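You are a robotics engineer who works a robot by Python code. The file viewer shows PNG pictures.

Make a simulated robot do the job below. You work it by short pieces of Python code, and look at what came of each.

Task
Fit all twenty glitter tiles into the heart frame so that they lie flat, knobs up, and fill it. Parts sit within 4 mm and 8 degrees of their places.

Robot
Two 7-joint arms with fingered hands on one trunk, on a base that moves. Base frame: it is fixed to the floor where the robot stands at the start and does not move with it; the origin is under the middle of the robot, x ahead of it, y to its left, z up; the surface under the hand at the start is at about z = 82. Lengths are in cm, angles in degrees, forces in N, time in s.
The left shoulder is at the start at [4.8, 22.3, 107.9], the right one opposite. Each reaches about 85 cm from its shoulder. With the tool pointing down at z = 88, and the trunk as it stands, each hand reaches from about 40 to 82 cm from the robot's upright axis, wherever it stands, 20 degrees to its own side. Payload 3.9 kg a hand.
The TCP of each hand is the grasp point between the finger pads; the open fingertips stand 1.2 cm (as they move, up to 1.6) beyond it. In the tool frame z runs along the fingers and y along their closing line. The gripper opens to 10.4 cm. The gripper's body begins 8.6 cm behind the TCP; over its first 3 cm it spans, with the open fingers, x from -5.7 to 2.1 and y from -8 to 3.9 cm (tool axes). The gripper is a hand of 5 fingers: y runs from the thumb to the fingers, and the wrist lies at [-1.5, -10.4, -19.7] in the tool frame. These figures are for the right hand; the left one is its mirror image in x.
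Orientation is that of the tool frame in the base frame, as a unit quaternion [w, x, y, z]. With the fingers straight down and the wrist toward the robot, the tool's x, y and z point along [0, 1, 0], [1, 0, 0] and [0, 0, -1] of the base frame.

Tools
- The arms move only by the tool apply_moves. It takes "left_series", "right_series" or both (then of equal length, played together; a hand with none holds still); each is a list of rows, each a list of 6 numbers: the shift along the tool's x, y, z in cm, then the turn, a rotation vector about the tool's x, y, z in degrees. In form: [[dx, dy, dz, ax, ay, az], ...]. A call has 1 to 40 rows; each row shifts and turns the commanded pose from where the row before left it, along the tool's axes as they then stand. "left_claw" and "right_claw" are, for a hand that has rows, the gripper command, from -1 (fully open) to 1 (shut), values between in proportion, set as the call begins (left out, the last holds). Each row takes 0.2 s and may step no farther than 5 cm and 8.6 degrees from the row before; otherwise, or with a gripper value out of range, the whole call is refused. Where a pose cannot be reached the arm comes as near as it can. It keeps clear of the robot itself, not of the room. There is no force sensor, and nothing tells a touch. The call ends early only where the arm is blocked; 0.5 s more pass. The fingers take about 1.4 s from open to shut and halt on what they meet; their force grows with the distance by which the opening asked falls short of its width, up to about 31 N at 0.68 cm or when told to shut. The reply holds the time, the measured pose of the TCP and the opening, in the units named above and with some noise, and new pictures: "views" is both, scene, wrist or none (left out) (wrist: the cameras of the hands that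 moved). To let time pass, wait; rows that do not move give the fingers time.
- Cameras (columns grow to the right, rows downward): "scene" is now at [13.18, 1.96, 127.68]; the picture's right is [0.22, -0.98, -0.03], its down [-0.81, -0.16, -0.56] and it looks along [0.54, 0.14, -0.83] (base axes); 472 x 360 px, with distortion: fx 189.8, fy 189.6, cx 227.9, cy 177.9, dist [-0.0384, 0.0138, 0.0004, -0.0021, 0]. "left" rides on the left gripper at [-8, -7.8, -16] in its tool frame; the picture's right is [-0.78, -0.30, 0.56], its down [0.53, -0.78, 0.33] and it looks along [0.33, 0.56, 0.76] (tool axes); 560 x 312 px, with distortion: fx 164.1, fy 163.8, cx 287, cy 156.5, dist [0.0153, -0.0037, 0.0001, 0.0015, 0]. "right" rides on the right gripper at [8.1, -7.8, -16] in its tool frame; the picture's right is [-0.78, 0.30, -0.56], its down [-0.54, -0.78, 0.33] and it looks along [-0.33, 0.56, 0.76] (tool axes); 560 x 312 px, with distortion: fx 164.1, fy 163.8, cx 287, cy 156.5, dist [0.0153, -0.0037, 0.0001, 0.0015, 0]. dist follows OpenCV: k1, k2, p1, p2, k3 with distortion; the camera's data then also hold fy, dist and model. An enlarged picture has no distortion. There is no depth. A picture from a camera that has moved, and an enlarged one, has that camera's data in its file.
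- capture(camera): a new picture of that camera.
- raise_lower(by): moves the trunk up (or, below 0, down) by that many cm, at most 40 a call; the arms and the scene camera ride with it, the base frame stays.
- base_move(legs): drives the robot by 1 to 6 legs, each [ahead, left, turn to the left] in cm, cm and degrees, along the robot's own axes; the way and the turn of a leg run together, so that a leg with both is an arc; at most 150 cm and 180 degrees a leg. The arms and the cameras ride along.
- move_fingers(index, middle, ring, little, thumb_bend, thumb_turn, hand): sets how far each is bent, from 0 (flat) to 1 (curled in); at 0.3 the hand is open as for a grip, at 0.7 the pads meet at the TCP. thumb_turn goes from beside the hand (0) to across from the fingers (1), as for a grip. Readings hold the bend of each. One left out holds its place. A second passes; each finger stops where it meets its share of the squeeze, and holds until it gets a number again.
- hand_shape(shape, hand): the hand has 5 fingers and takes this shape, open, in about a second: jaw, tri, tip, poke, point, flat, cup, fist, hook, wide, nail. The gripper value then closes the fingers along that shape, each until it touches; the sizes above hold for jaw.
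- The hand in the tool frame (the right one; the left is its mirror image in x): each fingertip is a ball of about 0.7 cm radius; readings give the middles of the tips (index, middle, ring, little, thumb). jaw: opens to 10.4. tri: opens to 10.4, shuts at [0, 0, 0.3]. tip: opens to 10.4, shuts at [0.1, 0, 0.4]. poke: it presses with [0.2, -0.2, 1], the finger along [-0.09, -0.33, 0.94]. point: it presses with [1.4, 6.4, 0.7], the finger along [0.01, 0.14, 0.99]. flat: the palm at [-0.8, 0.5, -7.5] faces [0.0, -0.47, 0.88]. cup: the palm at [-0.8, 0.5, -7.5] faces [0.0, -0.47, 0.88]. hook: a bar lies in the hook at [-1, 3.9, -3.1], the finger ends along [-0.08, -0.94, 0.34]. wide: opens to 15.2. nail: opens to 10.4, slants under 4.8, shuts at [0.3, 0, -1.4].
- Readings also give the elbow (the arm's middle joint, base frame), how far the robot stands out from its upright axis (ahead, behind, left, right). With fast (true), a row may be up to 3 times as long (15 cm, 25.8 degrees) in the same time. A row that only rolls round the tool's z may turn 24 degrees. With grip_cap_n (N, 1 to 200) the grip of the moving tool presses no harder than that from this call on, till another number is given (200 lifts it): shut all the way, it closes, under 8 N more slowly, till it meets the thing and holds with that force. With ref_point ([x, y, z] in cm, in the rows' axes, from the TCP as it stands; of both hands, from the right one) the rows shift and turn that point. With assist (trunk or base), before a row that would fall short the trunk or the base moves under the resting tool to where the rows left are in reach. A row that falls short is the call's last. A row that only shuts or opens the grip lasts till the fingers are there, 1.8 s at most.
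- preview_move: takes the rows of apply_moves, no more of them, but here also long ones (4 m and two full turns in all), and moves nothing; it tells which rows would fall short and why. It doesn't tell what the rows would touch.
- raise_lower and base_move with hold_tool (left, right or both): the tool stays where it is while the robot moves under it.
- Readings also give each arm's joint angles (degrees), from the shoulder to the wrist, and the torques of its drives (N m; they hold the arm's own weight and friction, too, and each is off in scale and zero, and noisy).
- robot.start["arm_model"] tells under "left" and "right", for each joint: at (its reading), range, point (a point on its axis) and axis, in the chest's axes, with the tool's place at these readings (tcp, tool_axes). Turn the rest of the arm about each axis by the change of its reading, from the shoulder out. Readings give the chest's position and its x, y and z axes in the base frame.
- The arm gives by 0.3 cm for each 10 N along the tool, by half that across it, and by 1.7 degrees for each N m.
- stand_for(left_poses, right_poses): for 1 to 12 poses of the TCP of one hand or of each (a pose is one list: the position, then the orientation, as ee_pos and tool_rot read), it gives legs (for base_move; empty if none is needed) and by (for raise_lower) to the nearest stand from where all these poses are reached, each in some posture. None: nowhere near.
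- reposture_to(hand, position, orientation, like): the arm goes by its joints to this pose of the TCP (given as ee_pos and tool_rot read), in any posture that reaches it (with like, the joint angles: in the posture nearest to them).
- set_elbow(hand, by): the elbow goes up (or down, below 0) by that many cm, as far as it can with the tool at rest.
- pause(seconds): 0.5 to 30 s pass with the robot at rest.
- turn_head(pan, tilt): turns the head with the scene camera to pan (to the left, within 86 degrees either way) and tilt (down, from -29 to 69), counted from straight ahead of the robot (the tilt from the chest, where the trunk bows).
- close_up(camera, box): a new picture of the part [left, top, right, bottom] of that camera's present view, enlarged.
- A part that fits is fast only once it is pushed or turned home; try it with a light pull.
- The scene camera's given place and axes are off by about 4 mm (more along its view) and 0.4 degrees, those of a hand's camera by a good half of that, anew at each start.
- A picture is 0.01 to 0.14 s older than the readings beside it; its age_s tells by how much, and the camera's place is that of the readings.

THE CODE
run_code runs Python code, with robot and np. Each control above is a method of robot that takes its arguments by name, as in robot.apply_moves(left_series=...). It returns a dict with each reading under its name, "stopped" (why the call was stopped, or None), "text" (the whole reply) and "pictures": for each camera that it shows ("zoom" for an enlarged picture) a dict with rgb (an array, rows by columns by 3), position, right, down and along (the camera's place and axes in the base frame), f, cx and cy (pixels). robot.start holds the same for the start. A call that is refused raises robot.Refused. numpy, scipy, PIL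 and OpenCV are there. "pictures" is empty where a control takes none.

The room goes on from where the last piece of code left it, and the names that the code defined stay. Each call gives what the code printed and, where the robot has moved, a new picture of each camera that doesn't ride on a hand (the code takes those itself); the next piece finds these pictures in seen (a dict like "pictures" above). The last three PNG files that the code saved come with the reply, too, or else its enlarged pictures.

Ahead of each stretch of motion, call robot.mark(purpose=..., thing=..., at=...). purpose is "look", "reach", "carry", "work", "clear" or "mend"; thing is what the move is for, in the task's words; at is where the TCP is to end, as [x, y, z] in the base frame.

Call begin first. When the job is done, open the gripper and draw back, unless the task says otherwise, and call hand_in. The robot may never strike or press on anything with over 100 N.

Request:
begin()

```text
The code runs in /workdir/runs/start0.
t: 0.0
left_ee_pos: [28.67, 37.11, 107.62]
left_tool_rot: [0.0, 0.707, 0.707, 0.0]
left_grip_width: 10.36
left_shape: jaw
left_bend: [0.3, 0.3, 0.3, 0.3, 0.3, 0.97]
left_fingertips: [[-0.6, 5.79, 0.31], [1.13, 5.9, 0.38], [2.79, 6.04, 0.01], [4.29, 5.63, -1.88], [-0.01, -5.87, 0.23]]
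left_joint angles: [64.4, 121.5, -20.5, 133.4, 113.6, -71.9, 28.5]
left_joint torques: [0.44, 5.39, 5.58, -4.24, -0.35, 0.51, 0.03]
left_elbow: [-8.15, 50.36, 118.54]
right_ee_pos: [43.31, 4.58, 114.27]
right_tool_rot: [0.0, 0.708, 0.707, -0.001]
right_grip_width: 10.36
right_shape: jaw
right_bend: [0.3, 0.3, 0.3, 0.3, 0.3, 0.97]
right_fingertips: [[0.63, 5.73, 0.31], [-1.12, 5.86, 0.42], [-2.78, 5.93, -0.05], [-4.28, 5.68, -1.92], [-0.04, -5.89, 0.18]]
right_joint angles: [131.9, 10.8, -79.7, 94.0, -91.9, 99.9, -97.1]
right_joint torques: [13.59, 1.16, 5.56, -3.43, -0.71, -0.07, 0.03]
right_elbow: [31.44, -26.61, 126.26]
trunk travel left (down, up): [-20.0, 19.1]
robot x, y, heading: [0.32, 0.21, -0.2]
stands out: [51.0, 41.5, 58.7, 32.3]
chest position: [0.83, 0.18, 108.41]
chest axes: [[0.9913, -0.0002, -0.1313], [0.0, 1.0, -0.0019], [0.1313, 0.0018, 0.9913]]
head pan, tilt: [12.6, 48.6]
at 0 s; pictures: scene
```

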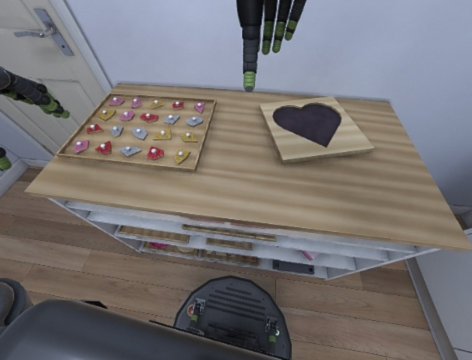

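```python
import os, json
print(robot.start.keys())
for k,v in robot.start.items():
    if k not in('pictures','text'): print(k, v)
p=robot.start['pictures']['scene']
print({k:v for k,v in p.items() if k!='rgb'})
r=robot.close_up(camera='scene',box=[50,70,230,190])
print(r['text'])
print({k:v for k,v in r['pictures']['zoom'].items() if k!='rgb'}, r['pictures']['zoom']['rgb'].shape)
r2=robot.close_up(camera='scene',box=[250,80,390,180])
print(r2['text'])
```

```text
dict_keys(['stopped', 'text', 't', 'left_ee_pos', 'left_tool_rot', 'left_grip_width', 'left_shape', 'left_bend', 'left_fingertips', 'left_joint angles', 'left_joint torques', 'left_elbow', 'right_ee_pos', 'right_tool_rot', 'right_grip_width', 'right_shape', 'right_bend', 'right_fingertips', 'right_joint angles', 'right_joint torques', 'right_elbow', 'trunk travel left (down, up)', 'robot x, y, heading', 'stands out', 'chest position', 'chest axes', 'head pan, tilt', 'pictures', 'arm_model'])
stopped None
t 0.0
left_ee_pos [28.67, 37.11, 107.62]
left_tool_rot [0.0, 0.707, 0.707, 0.0]
left_grip_width 10.36
left_shape jaw
left_bend [0.3, 0.3, 0.3, 0.3, 0.3, 0.97]
left_fingertips [[-0.6, 5.79, 0.31], [1.13, 5.9, 0.38], [2.79, 6.04, 0.01], [4.29, 5.63, -1.88], [-0.01, -5.87, 0.23]]
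left_joint angles [64.4, 121.5, -20.5, 133.4, 113.6, -71.9, 28.5]
left_joint torques [0.44, 5.39, 5.58, -4.24, -0.35, 0.51, 0.03]
left_elbow [-8.15, 50.36, 118.54]
right_ee_pos [43.31, 4.58, 114.27]
right_tool_rot [0.0, 0.708, 0.707, -0.001]
right_grip_width 10.36
right_shape jaw
right_bend [0.3, 0.3, 0.3, 0.3, 0.3, 0.97]
right_fingertips [[0.63, 5.73, 0.31], [-1.12, 5.86, 0.42], [-2.78, 5.93, -0.05], [-4.28, 5.68, -1.92], [-0.04, -5.89, 0.18]]
right_joint angles [131.9, 10.8, -79.7, 94.0, -91.9, 99.9, -97.1]
right_joint torques [13.59, 1.16, 5.56, -3.43, -0.71, -0.07, 0.03]
right_elbow [31.44, -26.61, 126.26]
trunk travel left (down, up) [-20.0, 19.1]
robot x, y, heading [0.32, 0.21, -0.2]
stands out [51.0, 41.5, 58.7, 32.3]
chest position [0.83, 0.18, 108.41]
chest axes [[0.9913, -0.0002, -0.1313], [0.0, 1.0, -0.0019], [0.1313, 0.0018, 0.9913]]
head pan, tilt [12.6, 48.6]
arm_model {'left': {'at': [64.38, 121.46, -20.49, 133.39, 113.62, -71.93, 28.46], 'range': [[-66.0, 170.0], [-23.0, 147.0], [-147.0, 147.0], [2.0, 144.0], [-164.0, 164.0], [-115.0, 115.0], [-172.0, 172.0]], 'point': [[3.98, 15.15, 0.09], [3.98, 22.11, 0.1], [-0.64, 30.48, 2.33], [-10.09, 50.4, 8.98], [-1.98, 47.49, 13.81], [14.75, 38.16, 21.3], [18.61, 38.18, 17.38]], 'axis': [[0.0002, -1.0, -0.0018], [0.4324, -0.0016, 0.9017], [0.4708, -0.8525, -0.2272], [0.569, 0.4902, -0.6603], [-0.8134, 0.4537, -0.3641], [-0.339, -0.8783, -0.3373], [-0.7018, -0.0027, 0.7124]], 'slides': [False, False, False, False, False, False, False], 'tcp': [27.7, 36.73, 3.12], 'tool_axes': [[-0.0006, 1.0, 0.0033], [0.9913, 0.0001, 0.1317], [0.1317, 0.0033, -0.9913]]}, 'right': {'at': [131.86, 10.78, -79.72, 94.03, -91.92, 99.88, -97.15], 'range': [[-66.0, 170.0], [-23.0, 147.0], [-147.0, 147.0], [2.0, 144.0], [-164.0, 164.0],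 [-115.0, 115.0], [-172.0, 172.0]], 'point': [[3.99, -15.55, 0.03], [3.99, -22.5, 0.02], [11.18, -24.35, 6.46], [28.0, -26.74, 22.0], [29.13, -17.52, 25.38], [28.44, 2.57, 29.72], [32.3, 2.58, 25.8]], 'axis': [[0.0002, -1.0, -0.0018], [0.6673, 0.0015, -0.7447], [0.7316, -0.1881, 0.6552], [-0.6815, -0.1768, 0.7102], [-0.0336, 0.9769, 0.2109], [-0.7078, 0.1257, -0.6951], [0.7009, 0.0026, -0.7132]], 'slides': [False, False, False, False, False, False, False], 'tcp': [41.37, 4.13, 11.53], 'tool_axes': [[-0.0008, 1.0, 0.0028], [0.9914, 0.0005, 0.1306], [0.1306, 0.0028, -0.9914]]}}
{'position': array([ 13.18,   1.96, 127.68]), 'right': array([ 0.2161, -0.976 , -0.0268]), 'down': array([-0.8121, -0.1644, -0.5598]), 'along': array([ 0.542 ,  0.1428, -0.8282]), 'f': 189.8, 'cx': 227.9, 'cy': 177.9, 'fy': 189.6, 'dist': array([-0.0384,  0.0138,  0.0004, -0.0021,  0.    ]), 'model': 'radial', 'age_s': 0.04}
2.57 times; it has an f, cx and cy of its own
{'position': array([ 13.18,   1.96, 127.68]), 'right': array([ 0.2161, -0.976 , -0.0268]), 'down': array([-0.8121, -0.1644, -0.5598]), 'along': array([ 0.542 ,  0.1428, -0.8282]), 'f': 487.5, 'cx': 466.2, 'cy': 304.8, 'age_s': 0.04} (357, 472, 3)
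3.25 times; it has an f, cx and cy of its own
at 0 s; pictures: 002_zoom.png, 003_zoom.png
```

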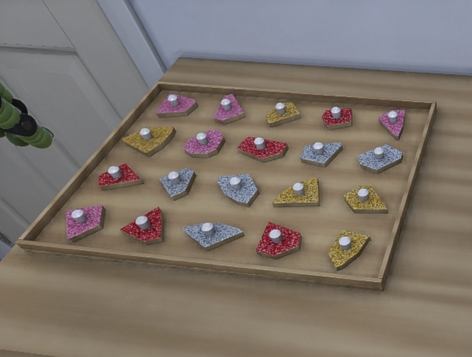

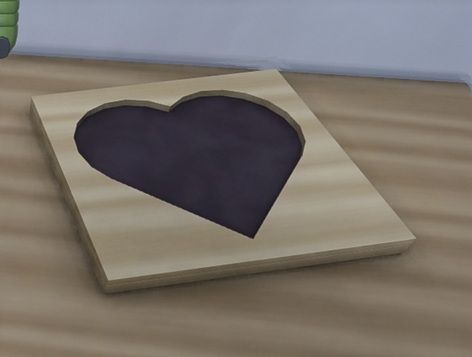

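```python
import cv2, pickle
from PIL import Image
def ray(p,u,v):
    u=np.asarray(u,float);v=np.asarray(v,float)
    fy=p.get('fy',p['f'])
    if 'dist' in p and p['dist'] is not None:
        K=np.array([[p['f'],0,p['cx']],[0,fy,p['cy']],[0,0,1]])
        pts=cv2.undistortPoints(np.stack([u.ravel(),v.ravel()],-1).reshape(-1,1,2),K,np.array(p['dist'])).reshape(-1,2)
        x=pts[:,0].reshape(u.shape);y=pts[:,1].reshape(u.shape)
    else:
        x=(u-p['cx'])/p['f'];y=(v-p['cy'])/fy
    return x[...,None]*p['right']+y[...,None]*p['down']+p['along']
def bp(p,u,v,z):
    d=ray(p,u,v); t=(z-p['position'][2])/d[...,2]
    return p['position']+d*t[...,None]
def proj(p,P):
    P=np.asarray(P,float)-p['position']
    Z=P@p['along']; x=P@p['right']/Z; y=P@p['down']/Z
    if 'dist' in p and p['dist'] is not None:
        k1,k2,p1,p2,k3=p['dist']; r2=x*x+y*y; s=1+k1*r2+k2*r2**2+k3*r2**3
        x,y=x*s+2*p1*x*y+p2*(r2+2*x*x), y*s+p1*(r2+2*y*y)+2*p2*x*y
    return np.stack([x*p['f']+p['cx'],y*p.get('fy',p['f'])+p['cy']],-1)
def ortho(p,x0,x1,y0,y1,z,s):
    # picture: up = +x, left = +y
    H=int((x1-x0)*s);W=int((y1-y0)*s)
    X=x1-(np.arange(H)+.5)/s;Y=y1-(np.arange(W)+.5)/s
    P=np.stack(np.broadcast_arrays(X[:,None],Y[None,:],z),-1)
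    uv=proj(p,P).astype(np.float32)
    im=cv2.remap(np.ascontiguousarray(p['rgb']),uv[...,0],uv[...,1],cv2.INTER_CUBIC)
    h,w=p['rgb'].shape[:2]
    m=(uv[...,0]>1)&(uv[...,0]<w-2)&(uv[...,1]>1)&(uv[...,1]<h-2)
    return im,m
def save(n,im): Image.fromarray(np.ascontiguousarray(im).astype(np.uint8)).save(n)
def zoom(cam,box): return robot.close_up(camera=cam,box=[float(b) for b in box])['pictures']['zoom']
S0=robot.start['pictures']['scene']
for uv in [(25,192),(117,83),(390,99),(471,247),(57,156),(111,93),(217,100),(196,170),(260,105),(335,96),(374,148),(282,161),(327,147)]:
    print(uv,bp(S0,*uv,82).round(1))
Z0=[]
for (x,y) in [(55,88),(105,88),(150,90),(52,120),(100,125),(140,125)]:
    Z0.append(zoom('scene',[x,y,x+74,y+56]))
    print(Z0[-1]['f'],Z0[-1]['rgb'].shape)
save('a.png',np.vstack([np.hstack([z['rgb'][:350,:460] for z in Z0[:3]]),np.hstack([z['rgb'][:350,:460] for z in Z0[3:]])]))
```

```text
(25, 192) [26.5 66.8 82. ]
(117, 83) [84.8 71.7 82. ]
(390, 99) [ 93.8 -46.3  82. ]
(471, 247) [ 35.5 -49.5  82. ]
(57, 156) [40.4 67.4 82. ]
(111, 93) [76.9 69.8 82. ]
(217, 100) [79.6 22.4 82. ]
(196, 170) [44.  19.9 82. ]
(260, 105) [79.5  4.9 82. ]
(335, 96) [ 91.6 -24.6  82. ]
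(374, 148) [ 64.  -34.2  82. ]
(282, 161) [52.5 -5.1 82. ]
(327, 147) [ 61.3 -19.2  82. ]
1168.0 (357, 472, 3)
1178.6 (357, 472, 3)
1187.4 (357, 472, 3)
1168.0 (357, 472, 3)
1185.3 (357, 472, 3)
1200.0 (357, 472, 3)
at 0 s; pictures: a.png
```

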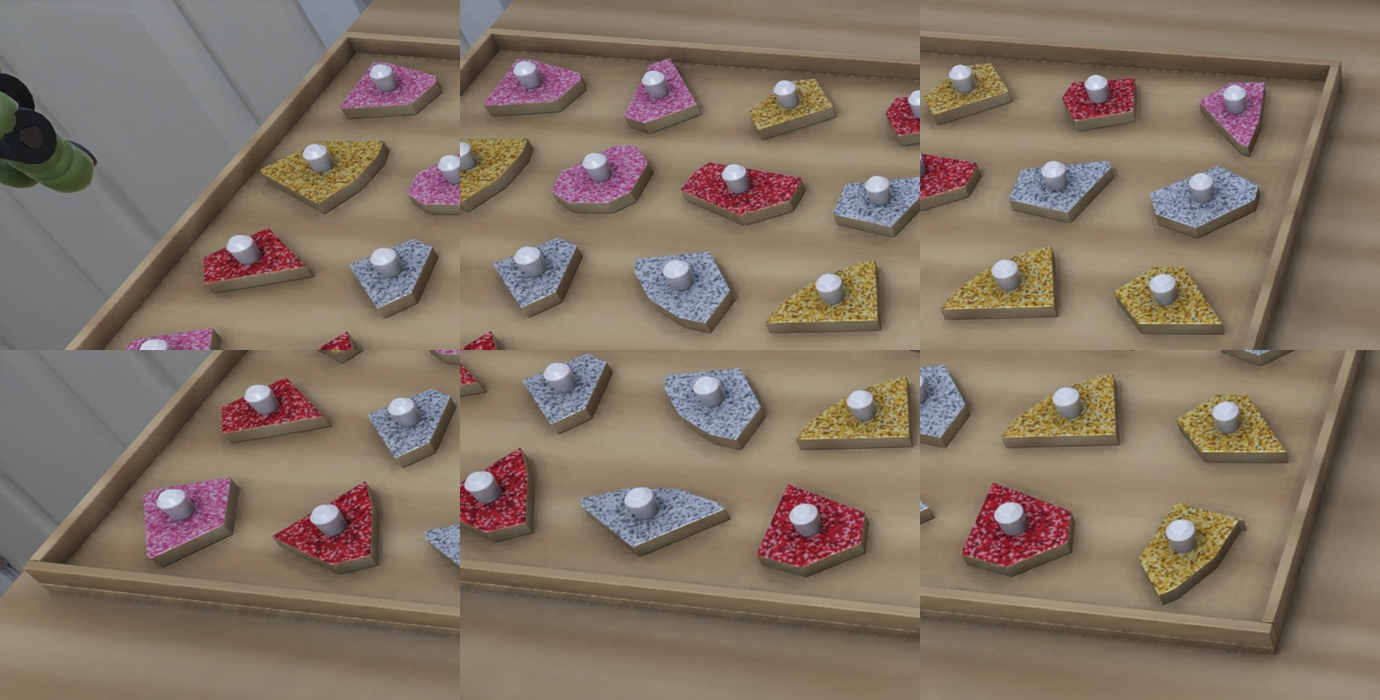

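```python
L0=robot.capture(camera='left')['pictures']['left'];R0=robot.capture(camera='right')['pictures']['right']
for p in (L0,R0): print({k:v for k,v in p.items() if k!='rgb'})
save('a.png',cv2.resize(np.vstack([L0['rgb'],R0['rgb']]),None,fx=2,fy=2,interpolation=cv2.INTER_CUBIC))
def mosaic(Zs,x0,x1,y0,y1,z,s):
    acc=0;w=0
    for p in Zs:
        im,m=ortho(p,x0,x1,y0,y1,z,s)
        d=cv2.distanceTransform(m.astype(np.uint8),cv2.DIST_L2,3).clip(0,30)
        acc=acc+im*d[...,None];w=w+d
    return acc/np.maximum(w,1e-6)[...,None]
save('b.png',mosaic(Z0,36,82,17,72,83.2,22))
```

```text
{'position': array([ 20.88,  29.15, 123.49]), 'right': array([-0.2945, -0.7771, -0.5563]), 'down': array([-0.7768,  0.5337, -0.3343]), 'along': array([ 0.5567,  0.3337, -0.7608]), 'f': 164.1, 'cx': 287.0, 'cy': 156.5, 'fy': 163.8, 'dist': array([ 0.0153, -0.0037,  0.0001,  0.0015,  0.    ]), 'model': 'radial', 'age_s': 0.032}
{'position': array([ 35.62,  12.44, 130.24]), 'right': array([ 0.2969, -0.7754,  0.5573]), 'down': array([-0.7768, -0.5356, -0.3313]), 'along': array([ 0.5553, -0.3346, -0.7614]), 'f': 164.1, 'cx': 287.0, 'cy': 156.5, 'fy': 163.8, 'dist': array([ 0.0153, -0.0037,  0.0001,  0.0015,  0.    ]), 'model': 'radial', 'age_s': 0.048}
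at 0 s; pictures: a.png, b.png
```

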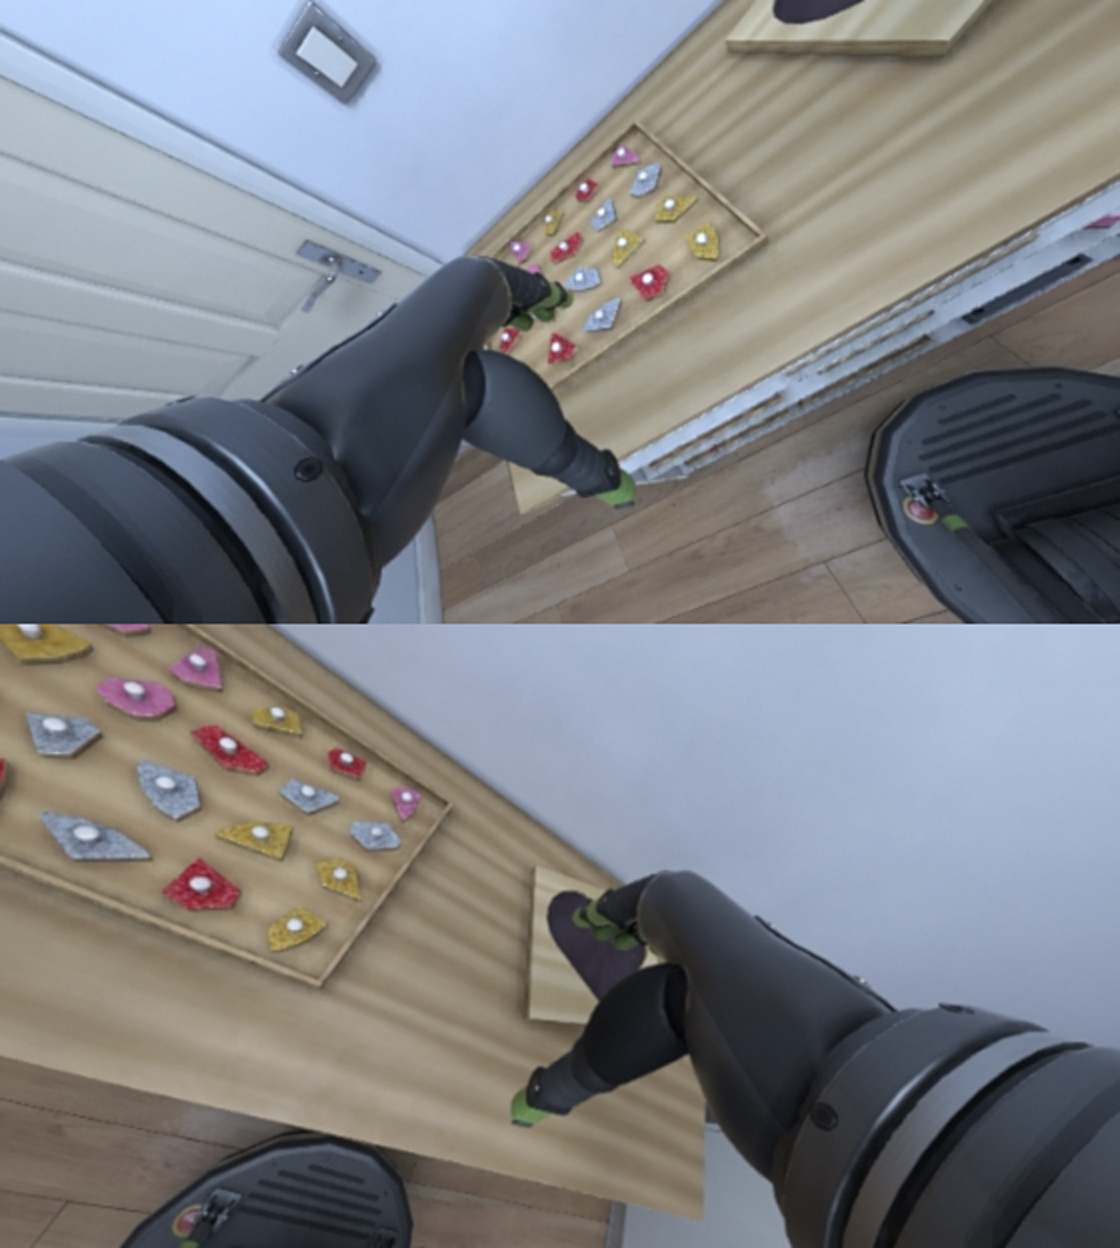

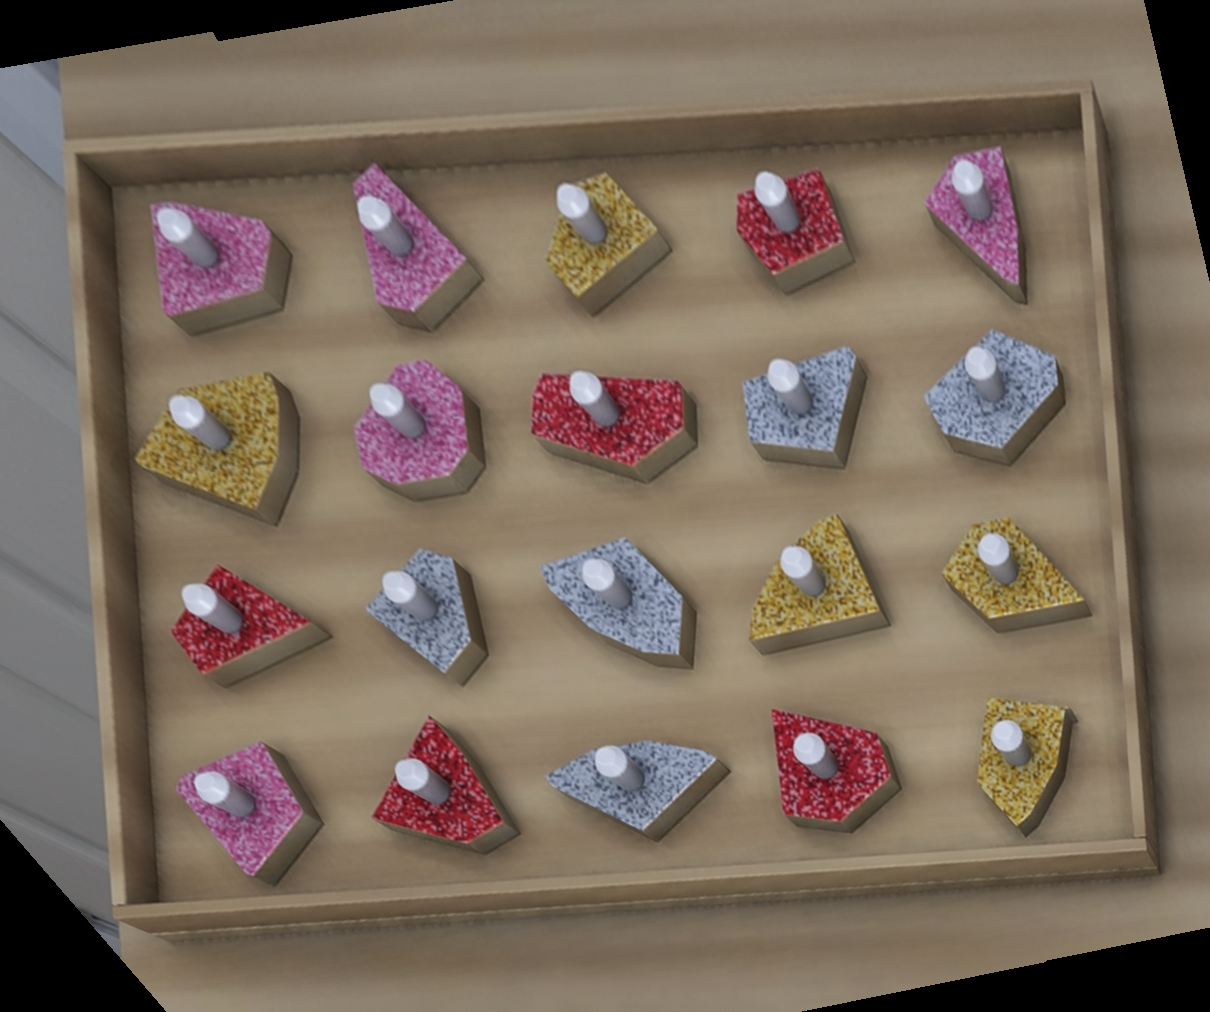

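```python
ZR=[]
for b in [(0,0,100,70),(80,10,175,80),(140,40,235,110),(15,60,115,135),(90,80,185,150),(90,110,185,180)]:
    ZR.append(zoom('right',b)); print(ZR[-1]['f'],ZR[-1]['rgb'].shape)
ZL=[]
for b in [(250,60,345,115),(290,60,385,115),(250,100,345,155),(290,100,385,155),(245,135,340,190)]:
    ZL.append(zoom('left',b)); print(ZL[-1]['f'],ZL[-1]['rgb'].shape)
ZH=[]
for b in [(255,90,329,146),(295,90,369,146),(270,110,344,166),(305,110,379,166)]:
    ZH.append(zoom('scene',b))
save('a.png',mosaic(ZR,36,82,17,72,83.2,22))
save('b.png',mosaic(ZL,36,82,17,72,83.2,22))
save('c.png',mosaic(ZH,46,92,-36,10,84,24))
```

```text
712.9 (312, 560, 3)
736.7 (312, 560, 3)
734.0 (312, 560, 3)
684.4 (312, 560, 3)
734.0 (312, 560, 3)
732.3 (312, 560, 3)
933.9 (312, 560, 3)
931.2 (312, 560, 3)
929.7 (312, 560, 3)
929.7 (312, 560, 3)
928.3 (312, 560, 3)
at 0 s; pictures: a.png, b.png, c.png
```

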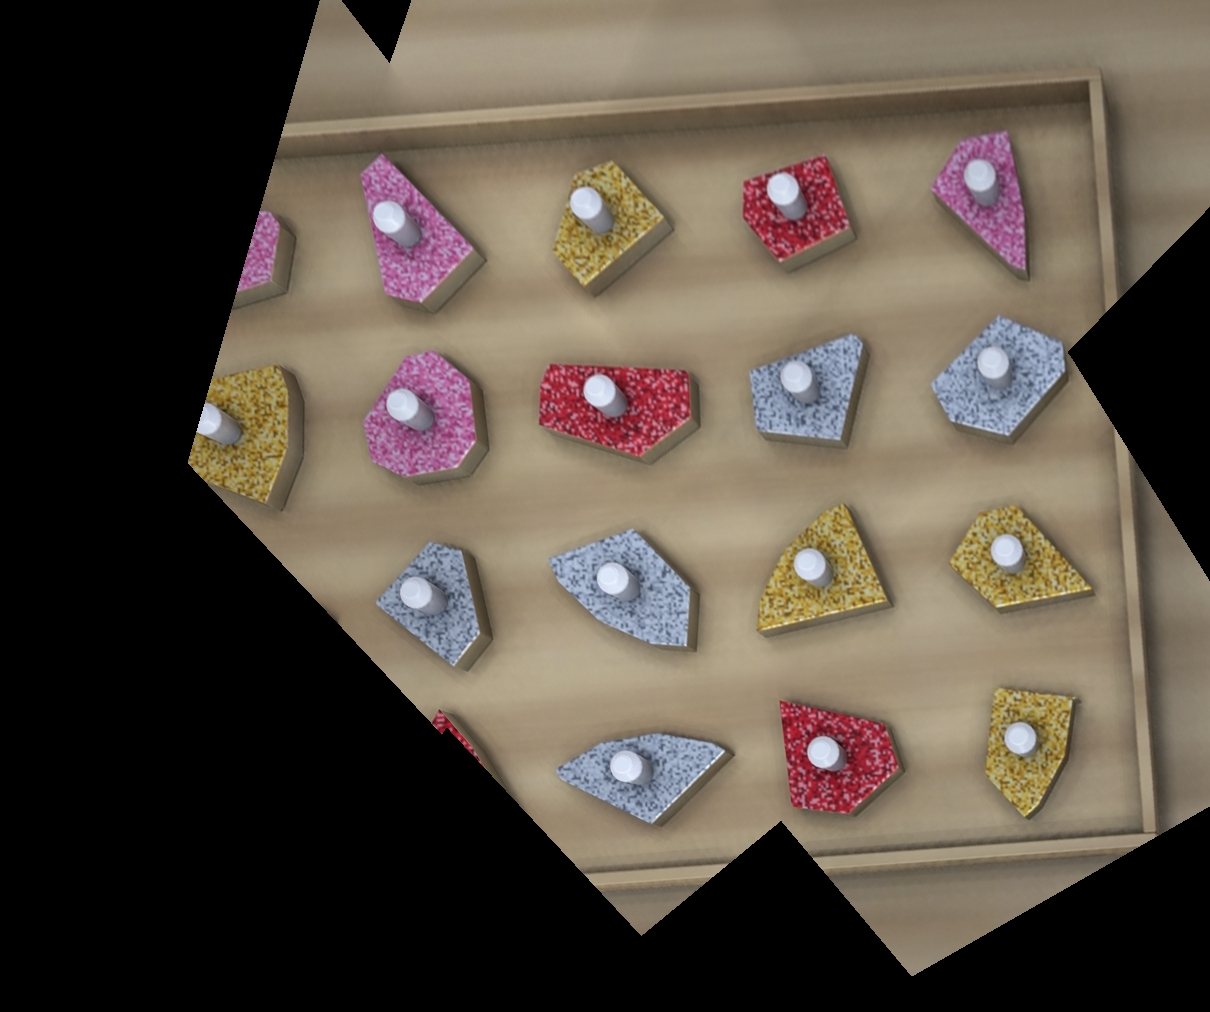

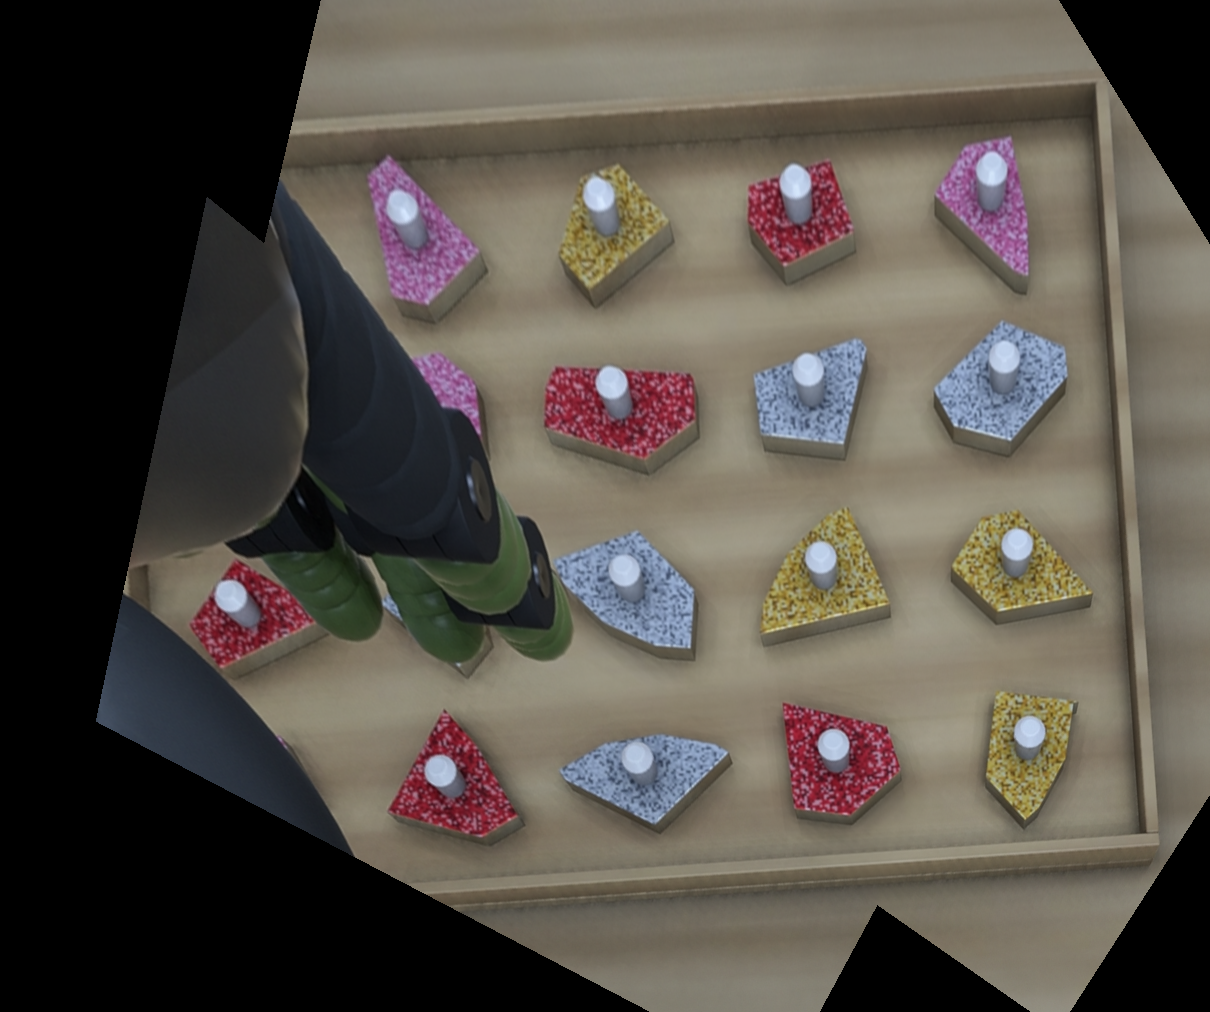

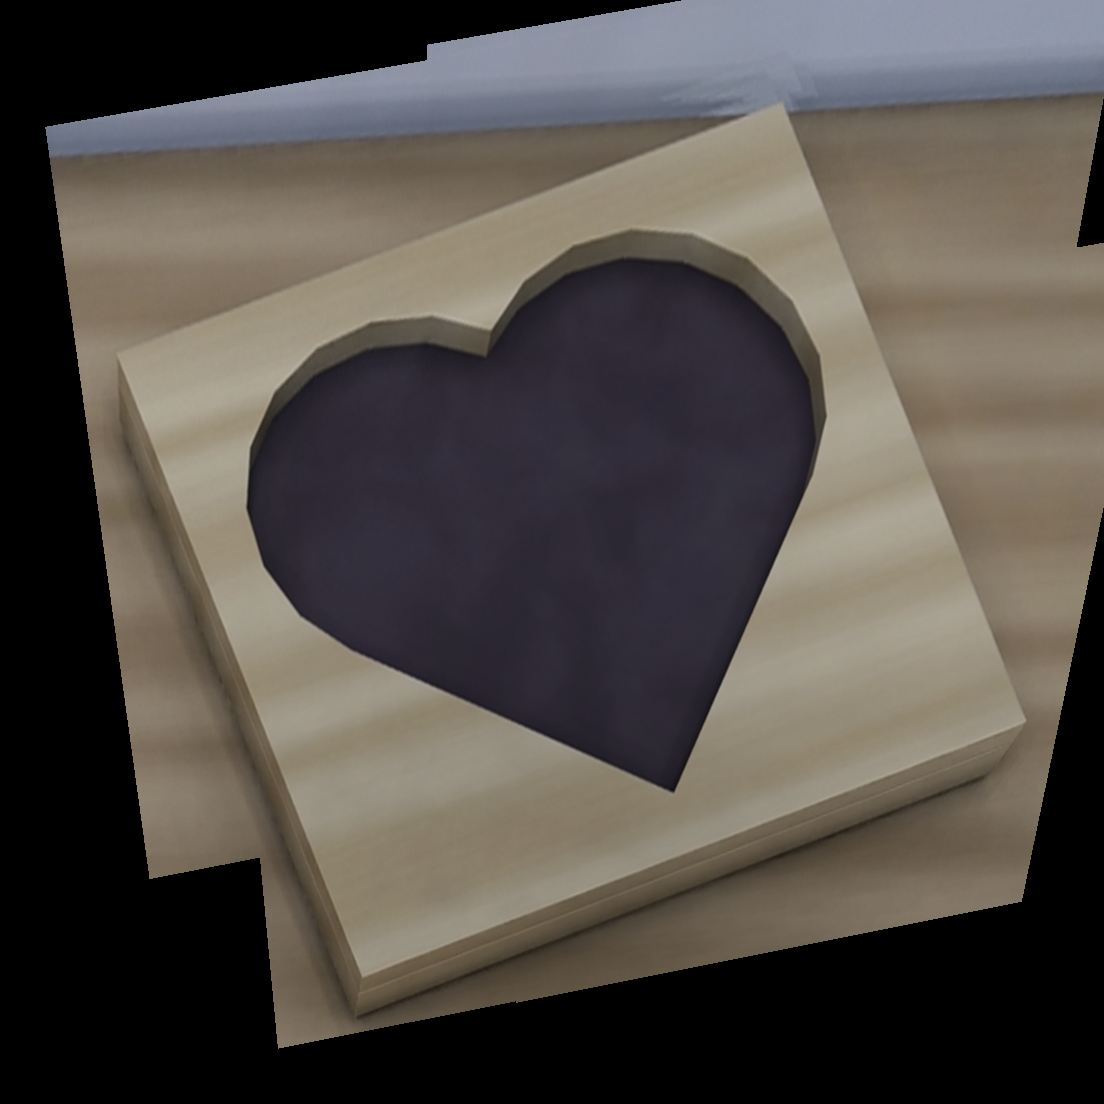

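```python
import time,datetime
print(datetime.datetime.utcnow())
# initial vertices, px in scene mosaic (22 px/cm, x1=82,y1=72,z=83.2)
V0={0:[(151,203),(268,220),(275,240),(264,289),(164,317)],
1:[(374,163),(466,256),(412,311),(377,305),(353,187)],
2:[(606,172),(658,226),(580,297),(546,260),(552,228),(565,187)],
3:[(821,169),(843,239),(776,274),(738,232),(737,195)],
4:[(1001,147),(1019,222),(1019,287),(926,203),(940,175),(958,155)],
5:[(268,372),(279,410),(275,456),(256,508),(136,460),(165,403),(200,381)],
6:[(428,361),(463,388),(469,445),(449,475),(398,484),(366,468),(355,436),(368,400),(402,364)],
7:[(540,374),(680,380),(685,422),(635,466),(531,422),(532,397)],
8:[(850,346),(856,360),(834,451),(751,444),(743,383)],
9:[(992,329),(1056,354),(1057,382),(1001,449),(945,437),(925,399)],
10:[(219,565),(309,622),(205,673),(171,631),(187,597)],
11:[(421,549),(452,556),(468,641),(445,671),(367,608)],
12:[(624,537),(683,597),(678,654),(635,650),(590,629),(550,591),(541,569)],
13:[(836,514),(879,610),(750,640),(755,603),(779,559),(815,524)],
14:[(1009,518),(1083,601),(988,618),(944,573),(950,552),(975,524)],
15:[(262,742),(303,812),(254,877),(180,800),(178,785),(205,765)],
16:[(429,716),(503,822),(470,843),(373,815)],
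17:[(547,776),(590,749),(640,740),(680,742),(717,758),(643,831),(560,791)],
18:[(772,710),(878,733),(891,777),(839,820),(784,815)],
19:[(988,698),(1071,708),(1060,760),(1040,797),(1020,824),(978,781)]}
def m2w(px,s=22,x1=82,y1=72): px=np.array(px,float); return np.stack([x1-(px[...,1]+.5)/s,y1-(px[...,0]+.5)/s],-1)
P0={k:m2w(v) for k,v in V0.items()}
C0={k:v.mean(0) for k,v in P0.items()}
def zoom_at(cam,base,P,half):
    # zoom on a world point, half size in cm
    pts=np.array([[P[0]+a,P[1]+b,P[2]] for a in(-half,half) for b in(-half,half)])
    uv=proj(base,pts); c=proj(base,np.array(P))
    H,W=base['rgb'].shape[:2]
    w=max(np.ptp(uv[:,0]),W/6.0,np.ptp(uv[:,1])*W/H);h=w*H/W
    l=np.clip(c[0]-w/2,0,W-w);t=np.clip(c[1]-h/2,0,H-h)
    return zoom(cam,[l,t,l+w,t+h])
t0=time.time()
TS={k:zoom_at('scene',S0,[*C0[k],83.2],4) for k in range(20)}
print(time.time()-t0)
def crop(p,c,z,half=4.5,s=40): return ortho(p,c[0]-half,c[0]+half,c[1]-half,c[1]+half,z,s)[0]
def w2c(P,c,half=4.5,s=40): P=np.array(P); return np.stack([(c[1]+half-P[...,1])*s-.5,(c[0]+half-P[...,0])*s-.5],-1)
def c2w(px,c,half=4.5,s=40): px=np.array(px,float); return np.stack([c[0]+half-(px[...,1]+.5)/s,c[1]+half-(px[...,0]+.5)/s],-1)
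def grid(ims,n):
    ims=list(ims)
    while len(ims)%n: ims.append(np.zeros_like(ims[0]))
    return np.vstack([np.hstack(ims[i:i+n]) for i in range(0,len(ims),n)])
ims=[]
for k in range(20):
    im=crop(TS[k],C0[k],83.2,4.5,44).copy()
    for q in w2c(P0[k],C0[k],4.5,44): cv2.circle(im,tuple(np.round(q).astype(int)),3,(0,255,0),1)
    cv2.putText(im,str(k),(5,25),0,.8,(255,255,255),2); ims.append(im)
save('a.png',grid(ims[:9],3));save('b.png',grid(ims[9:15],3));save('c.png',grid(ims[15:],3))
```

```text
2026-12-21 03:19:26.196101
7.7912139892578125
Traceback (most recent call last):
  File "code5", line 51, in <module>
    save('a.png',grid(ims[:9],3));save('b.png',grid(ims[9:15],3));save('c.png',grid(ims[15:],3))
                 ~~~~^^^^^^^^^^^
  File "code5", line 45, in grid
    return np.vstack([np.hstack(ims[i:i+n]) for i in range(0,len(ims),n)])
                      ~~~~~~~~~^^^^^^^^^^^^
ValueError: all the input array dimensions except for the concatenation axis must match exactly, but along dimension 0, the array at index 0 has size 396 and the array at index 2 has size 395
at 0 s; pictures: 044_zoom.png, 045_zoom.png, 046_zoom.png
```

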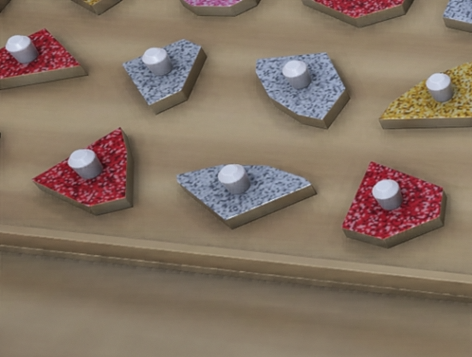

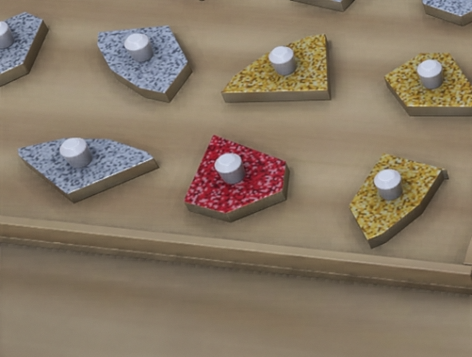

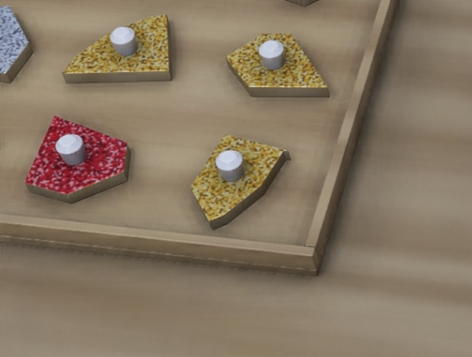

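```python
def ortho(p,x0,x1,y0,y1,z,s):
    H=int(round((x1-x0)*s));W=int(round((y1-y0)*s))
    X=x1-(np.arange(H)+.5)/s;Y=y1-(np.arange(W)+.5)/s
    P=np.stack(np.broadcast_arrays(X[:,None],Y[None,:],z),-1)
    uv=proj(p,P).astype(np.float32)
    im=cv2.remap(np.ascontiguousarray(p['rgb']),uv[...,0],uv[...,1],cv2.INTER_CUBIC)
    h,w=p['rgb'].shape[:2]
    m=(uv[...,0]>1)&(uv[...,0]<w-2)&(uv[...,1]>1)&(uv[...,1]<h-2)
    return im,m
TR={k:zoom_at('right',R0,[*C0[k],83.2],4) for k in range(20) if k not in(0,10,15)}
TL={k:zoom_at('left',L0,[*C0[k],83.2],4) for k in range(20) if k not in(0,5,6,11,15)}
def show(T,ks,P,z=83.2,s=48,half=4.5,n=3):
    ims=[]
    for k in ks:
        im=crop(T[k],C0[k],z,half,s).copy()
        for i,q in enumerate(w2c(P[k],C0[k],half,s)): cv2.circle(im,tuple(np.round(q).astype(int)),3,(0,255,0),1)
        cv2.putText(im,str(k),(5,25),0,.8,(255,255,255),2); ims.append(im)
    return grid(ims,n)
save('a.png',show(TS,range(9),P0));save('b.png',show(TS,range(9,15),P0));save('c.png',show(TS,range(15,20),P0))
```

```text
at 0 s; pictures: a.png, b.png, c.png
```

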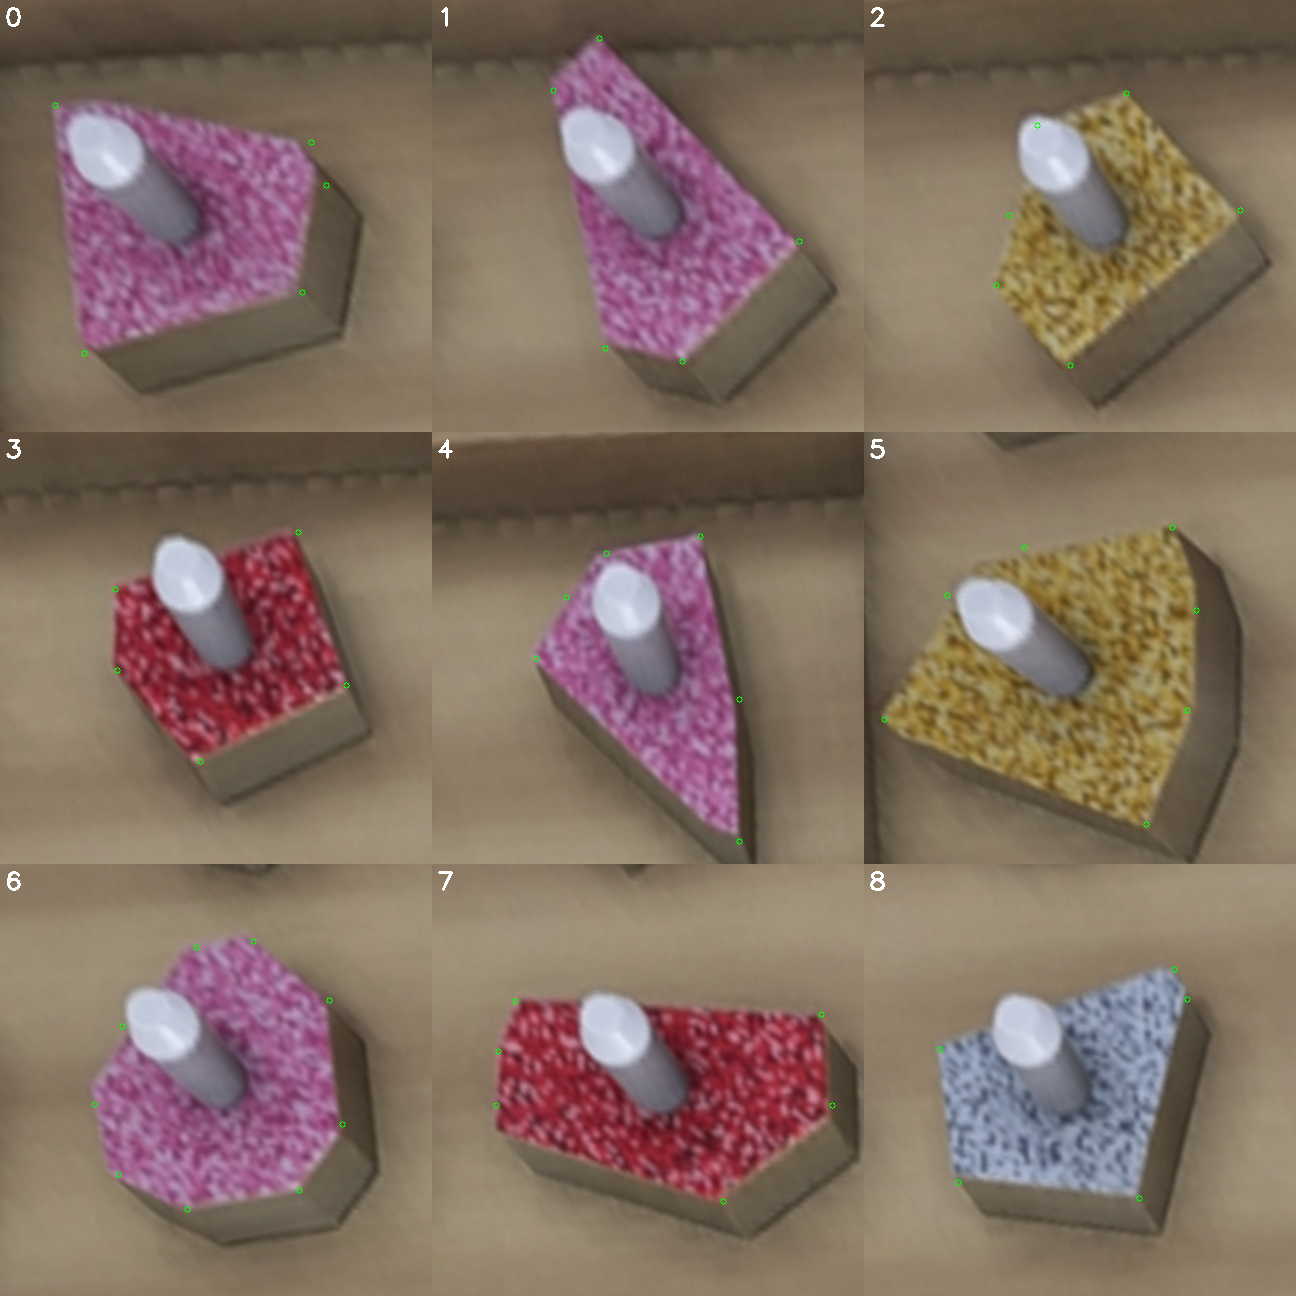

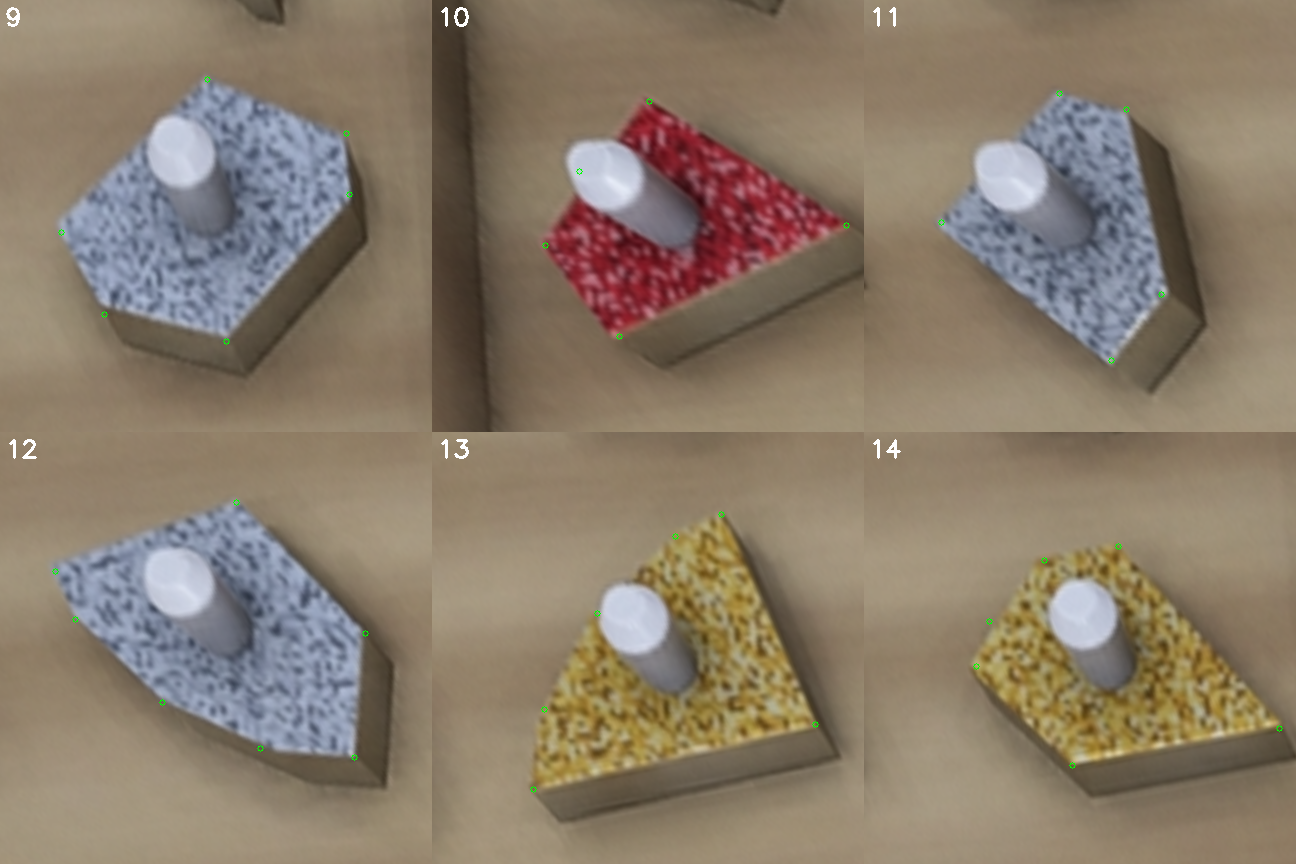

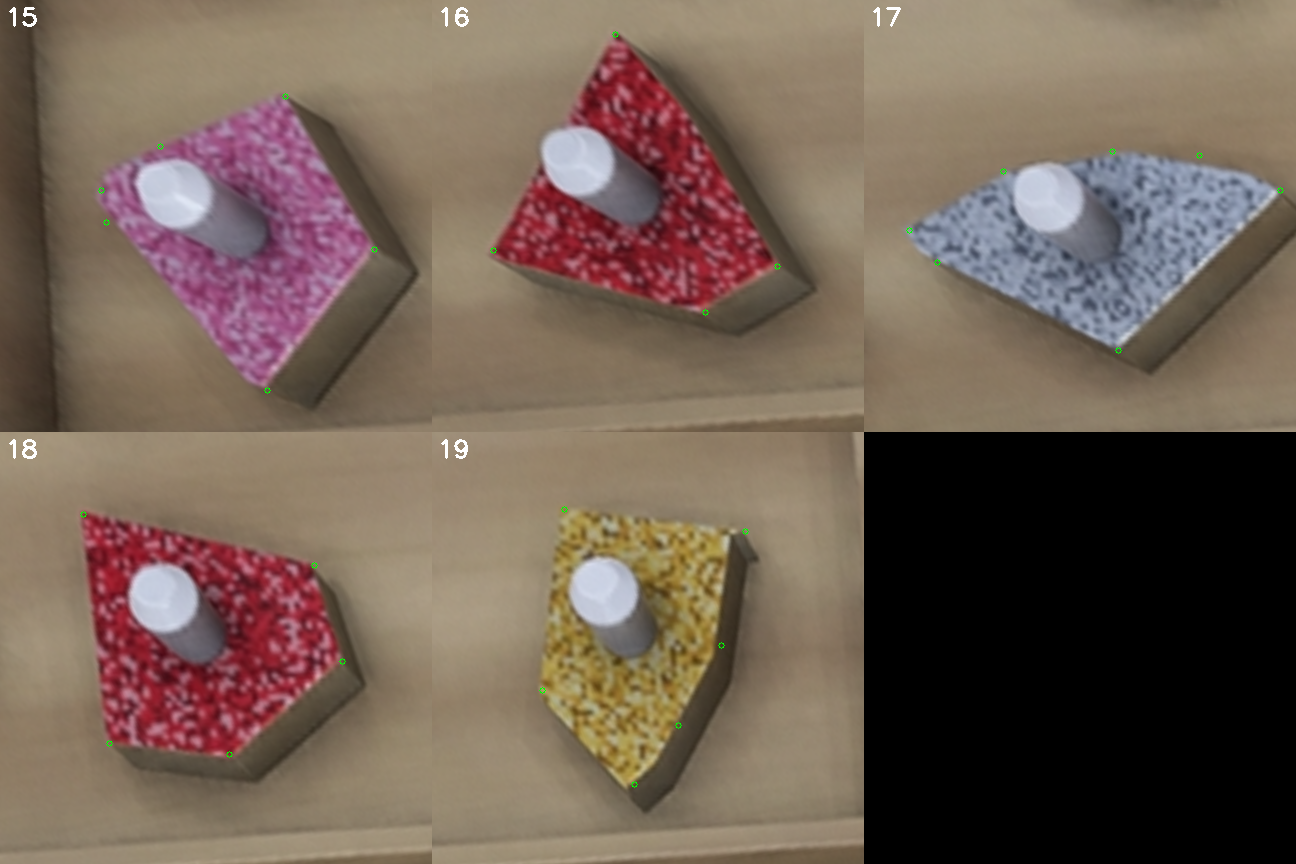

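```python
C0s=dict(C0)
C0={k:v+np.array([.4,-.35]) for k,v in C0s.items()}
PR={k:v+np.array([.4,-.35]) for k,v in P0.items()}
save('a.png',show(TR,range(1,10),PR));save('b.png',show(TR,[11,12,13,14,17,18,19],PR));save('c.png',show(TL,[2,10,16,19],PR,n=2))
```

```text
at 0 s; pictures: a.png, b.png, c.png
```

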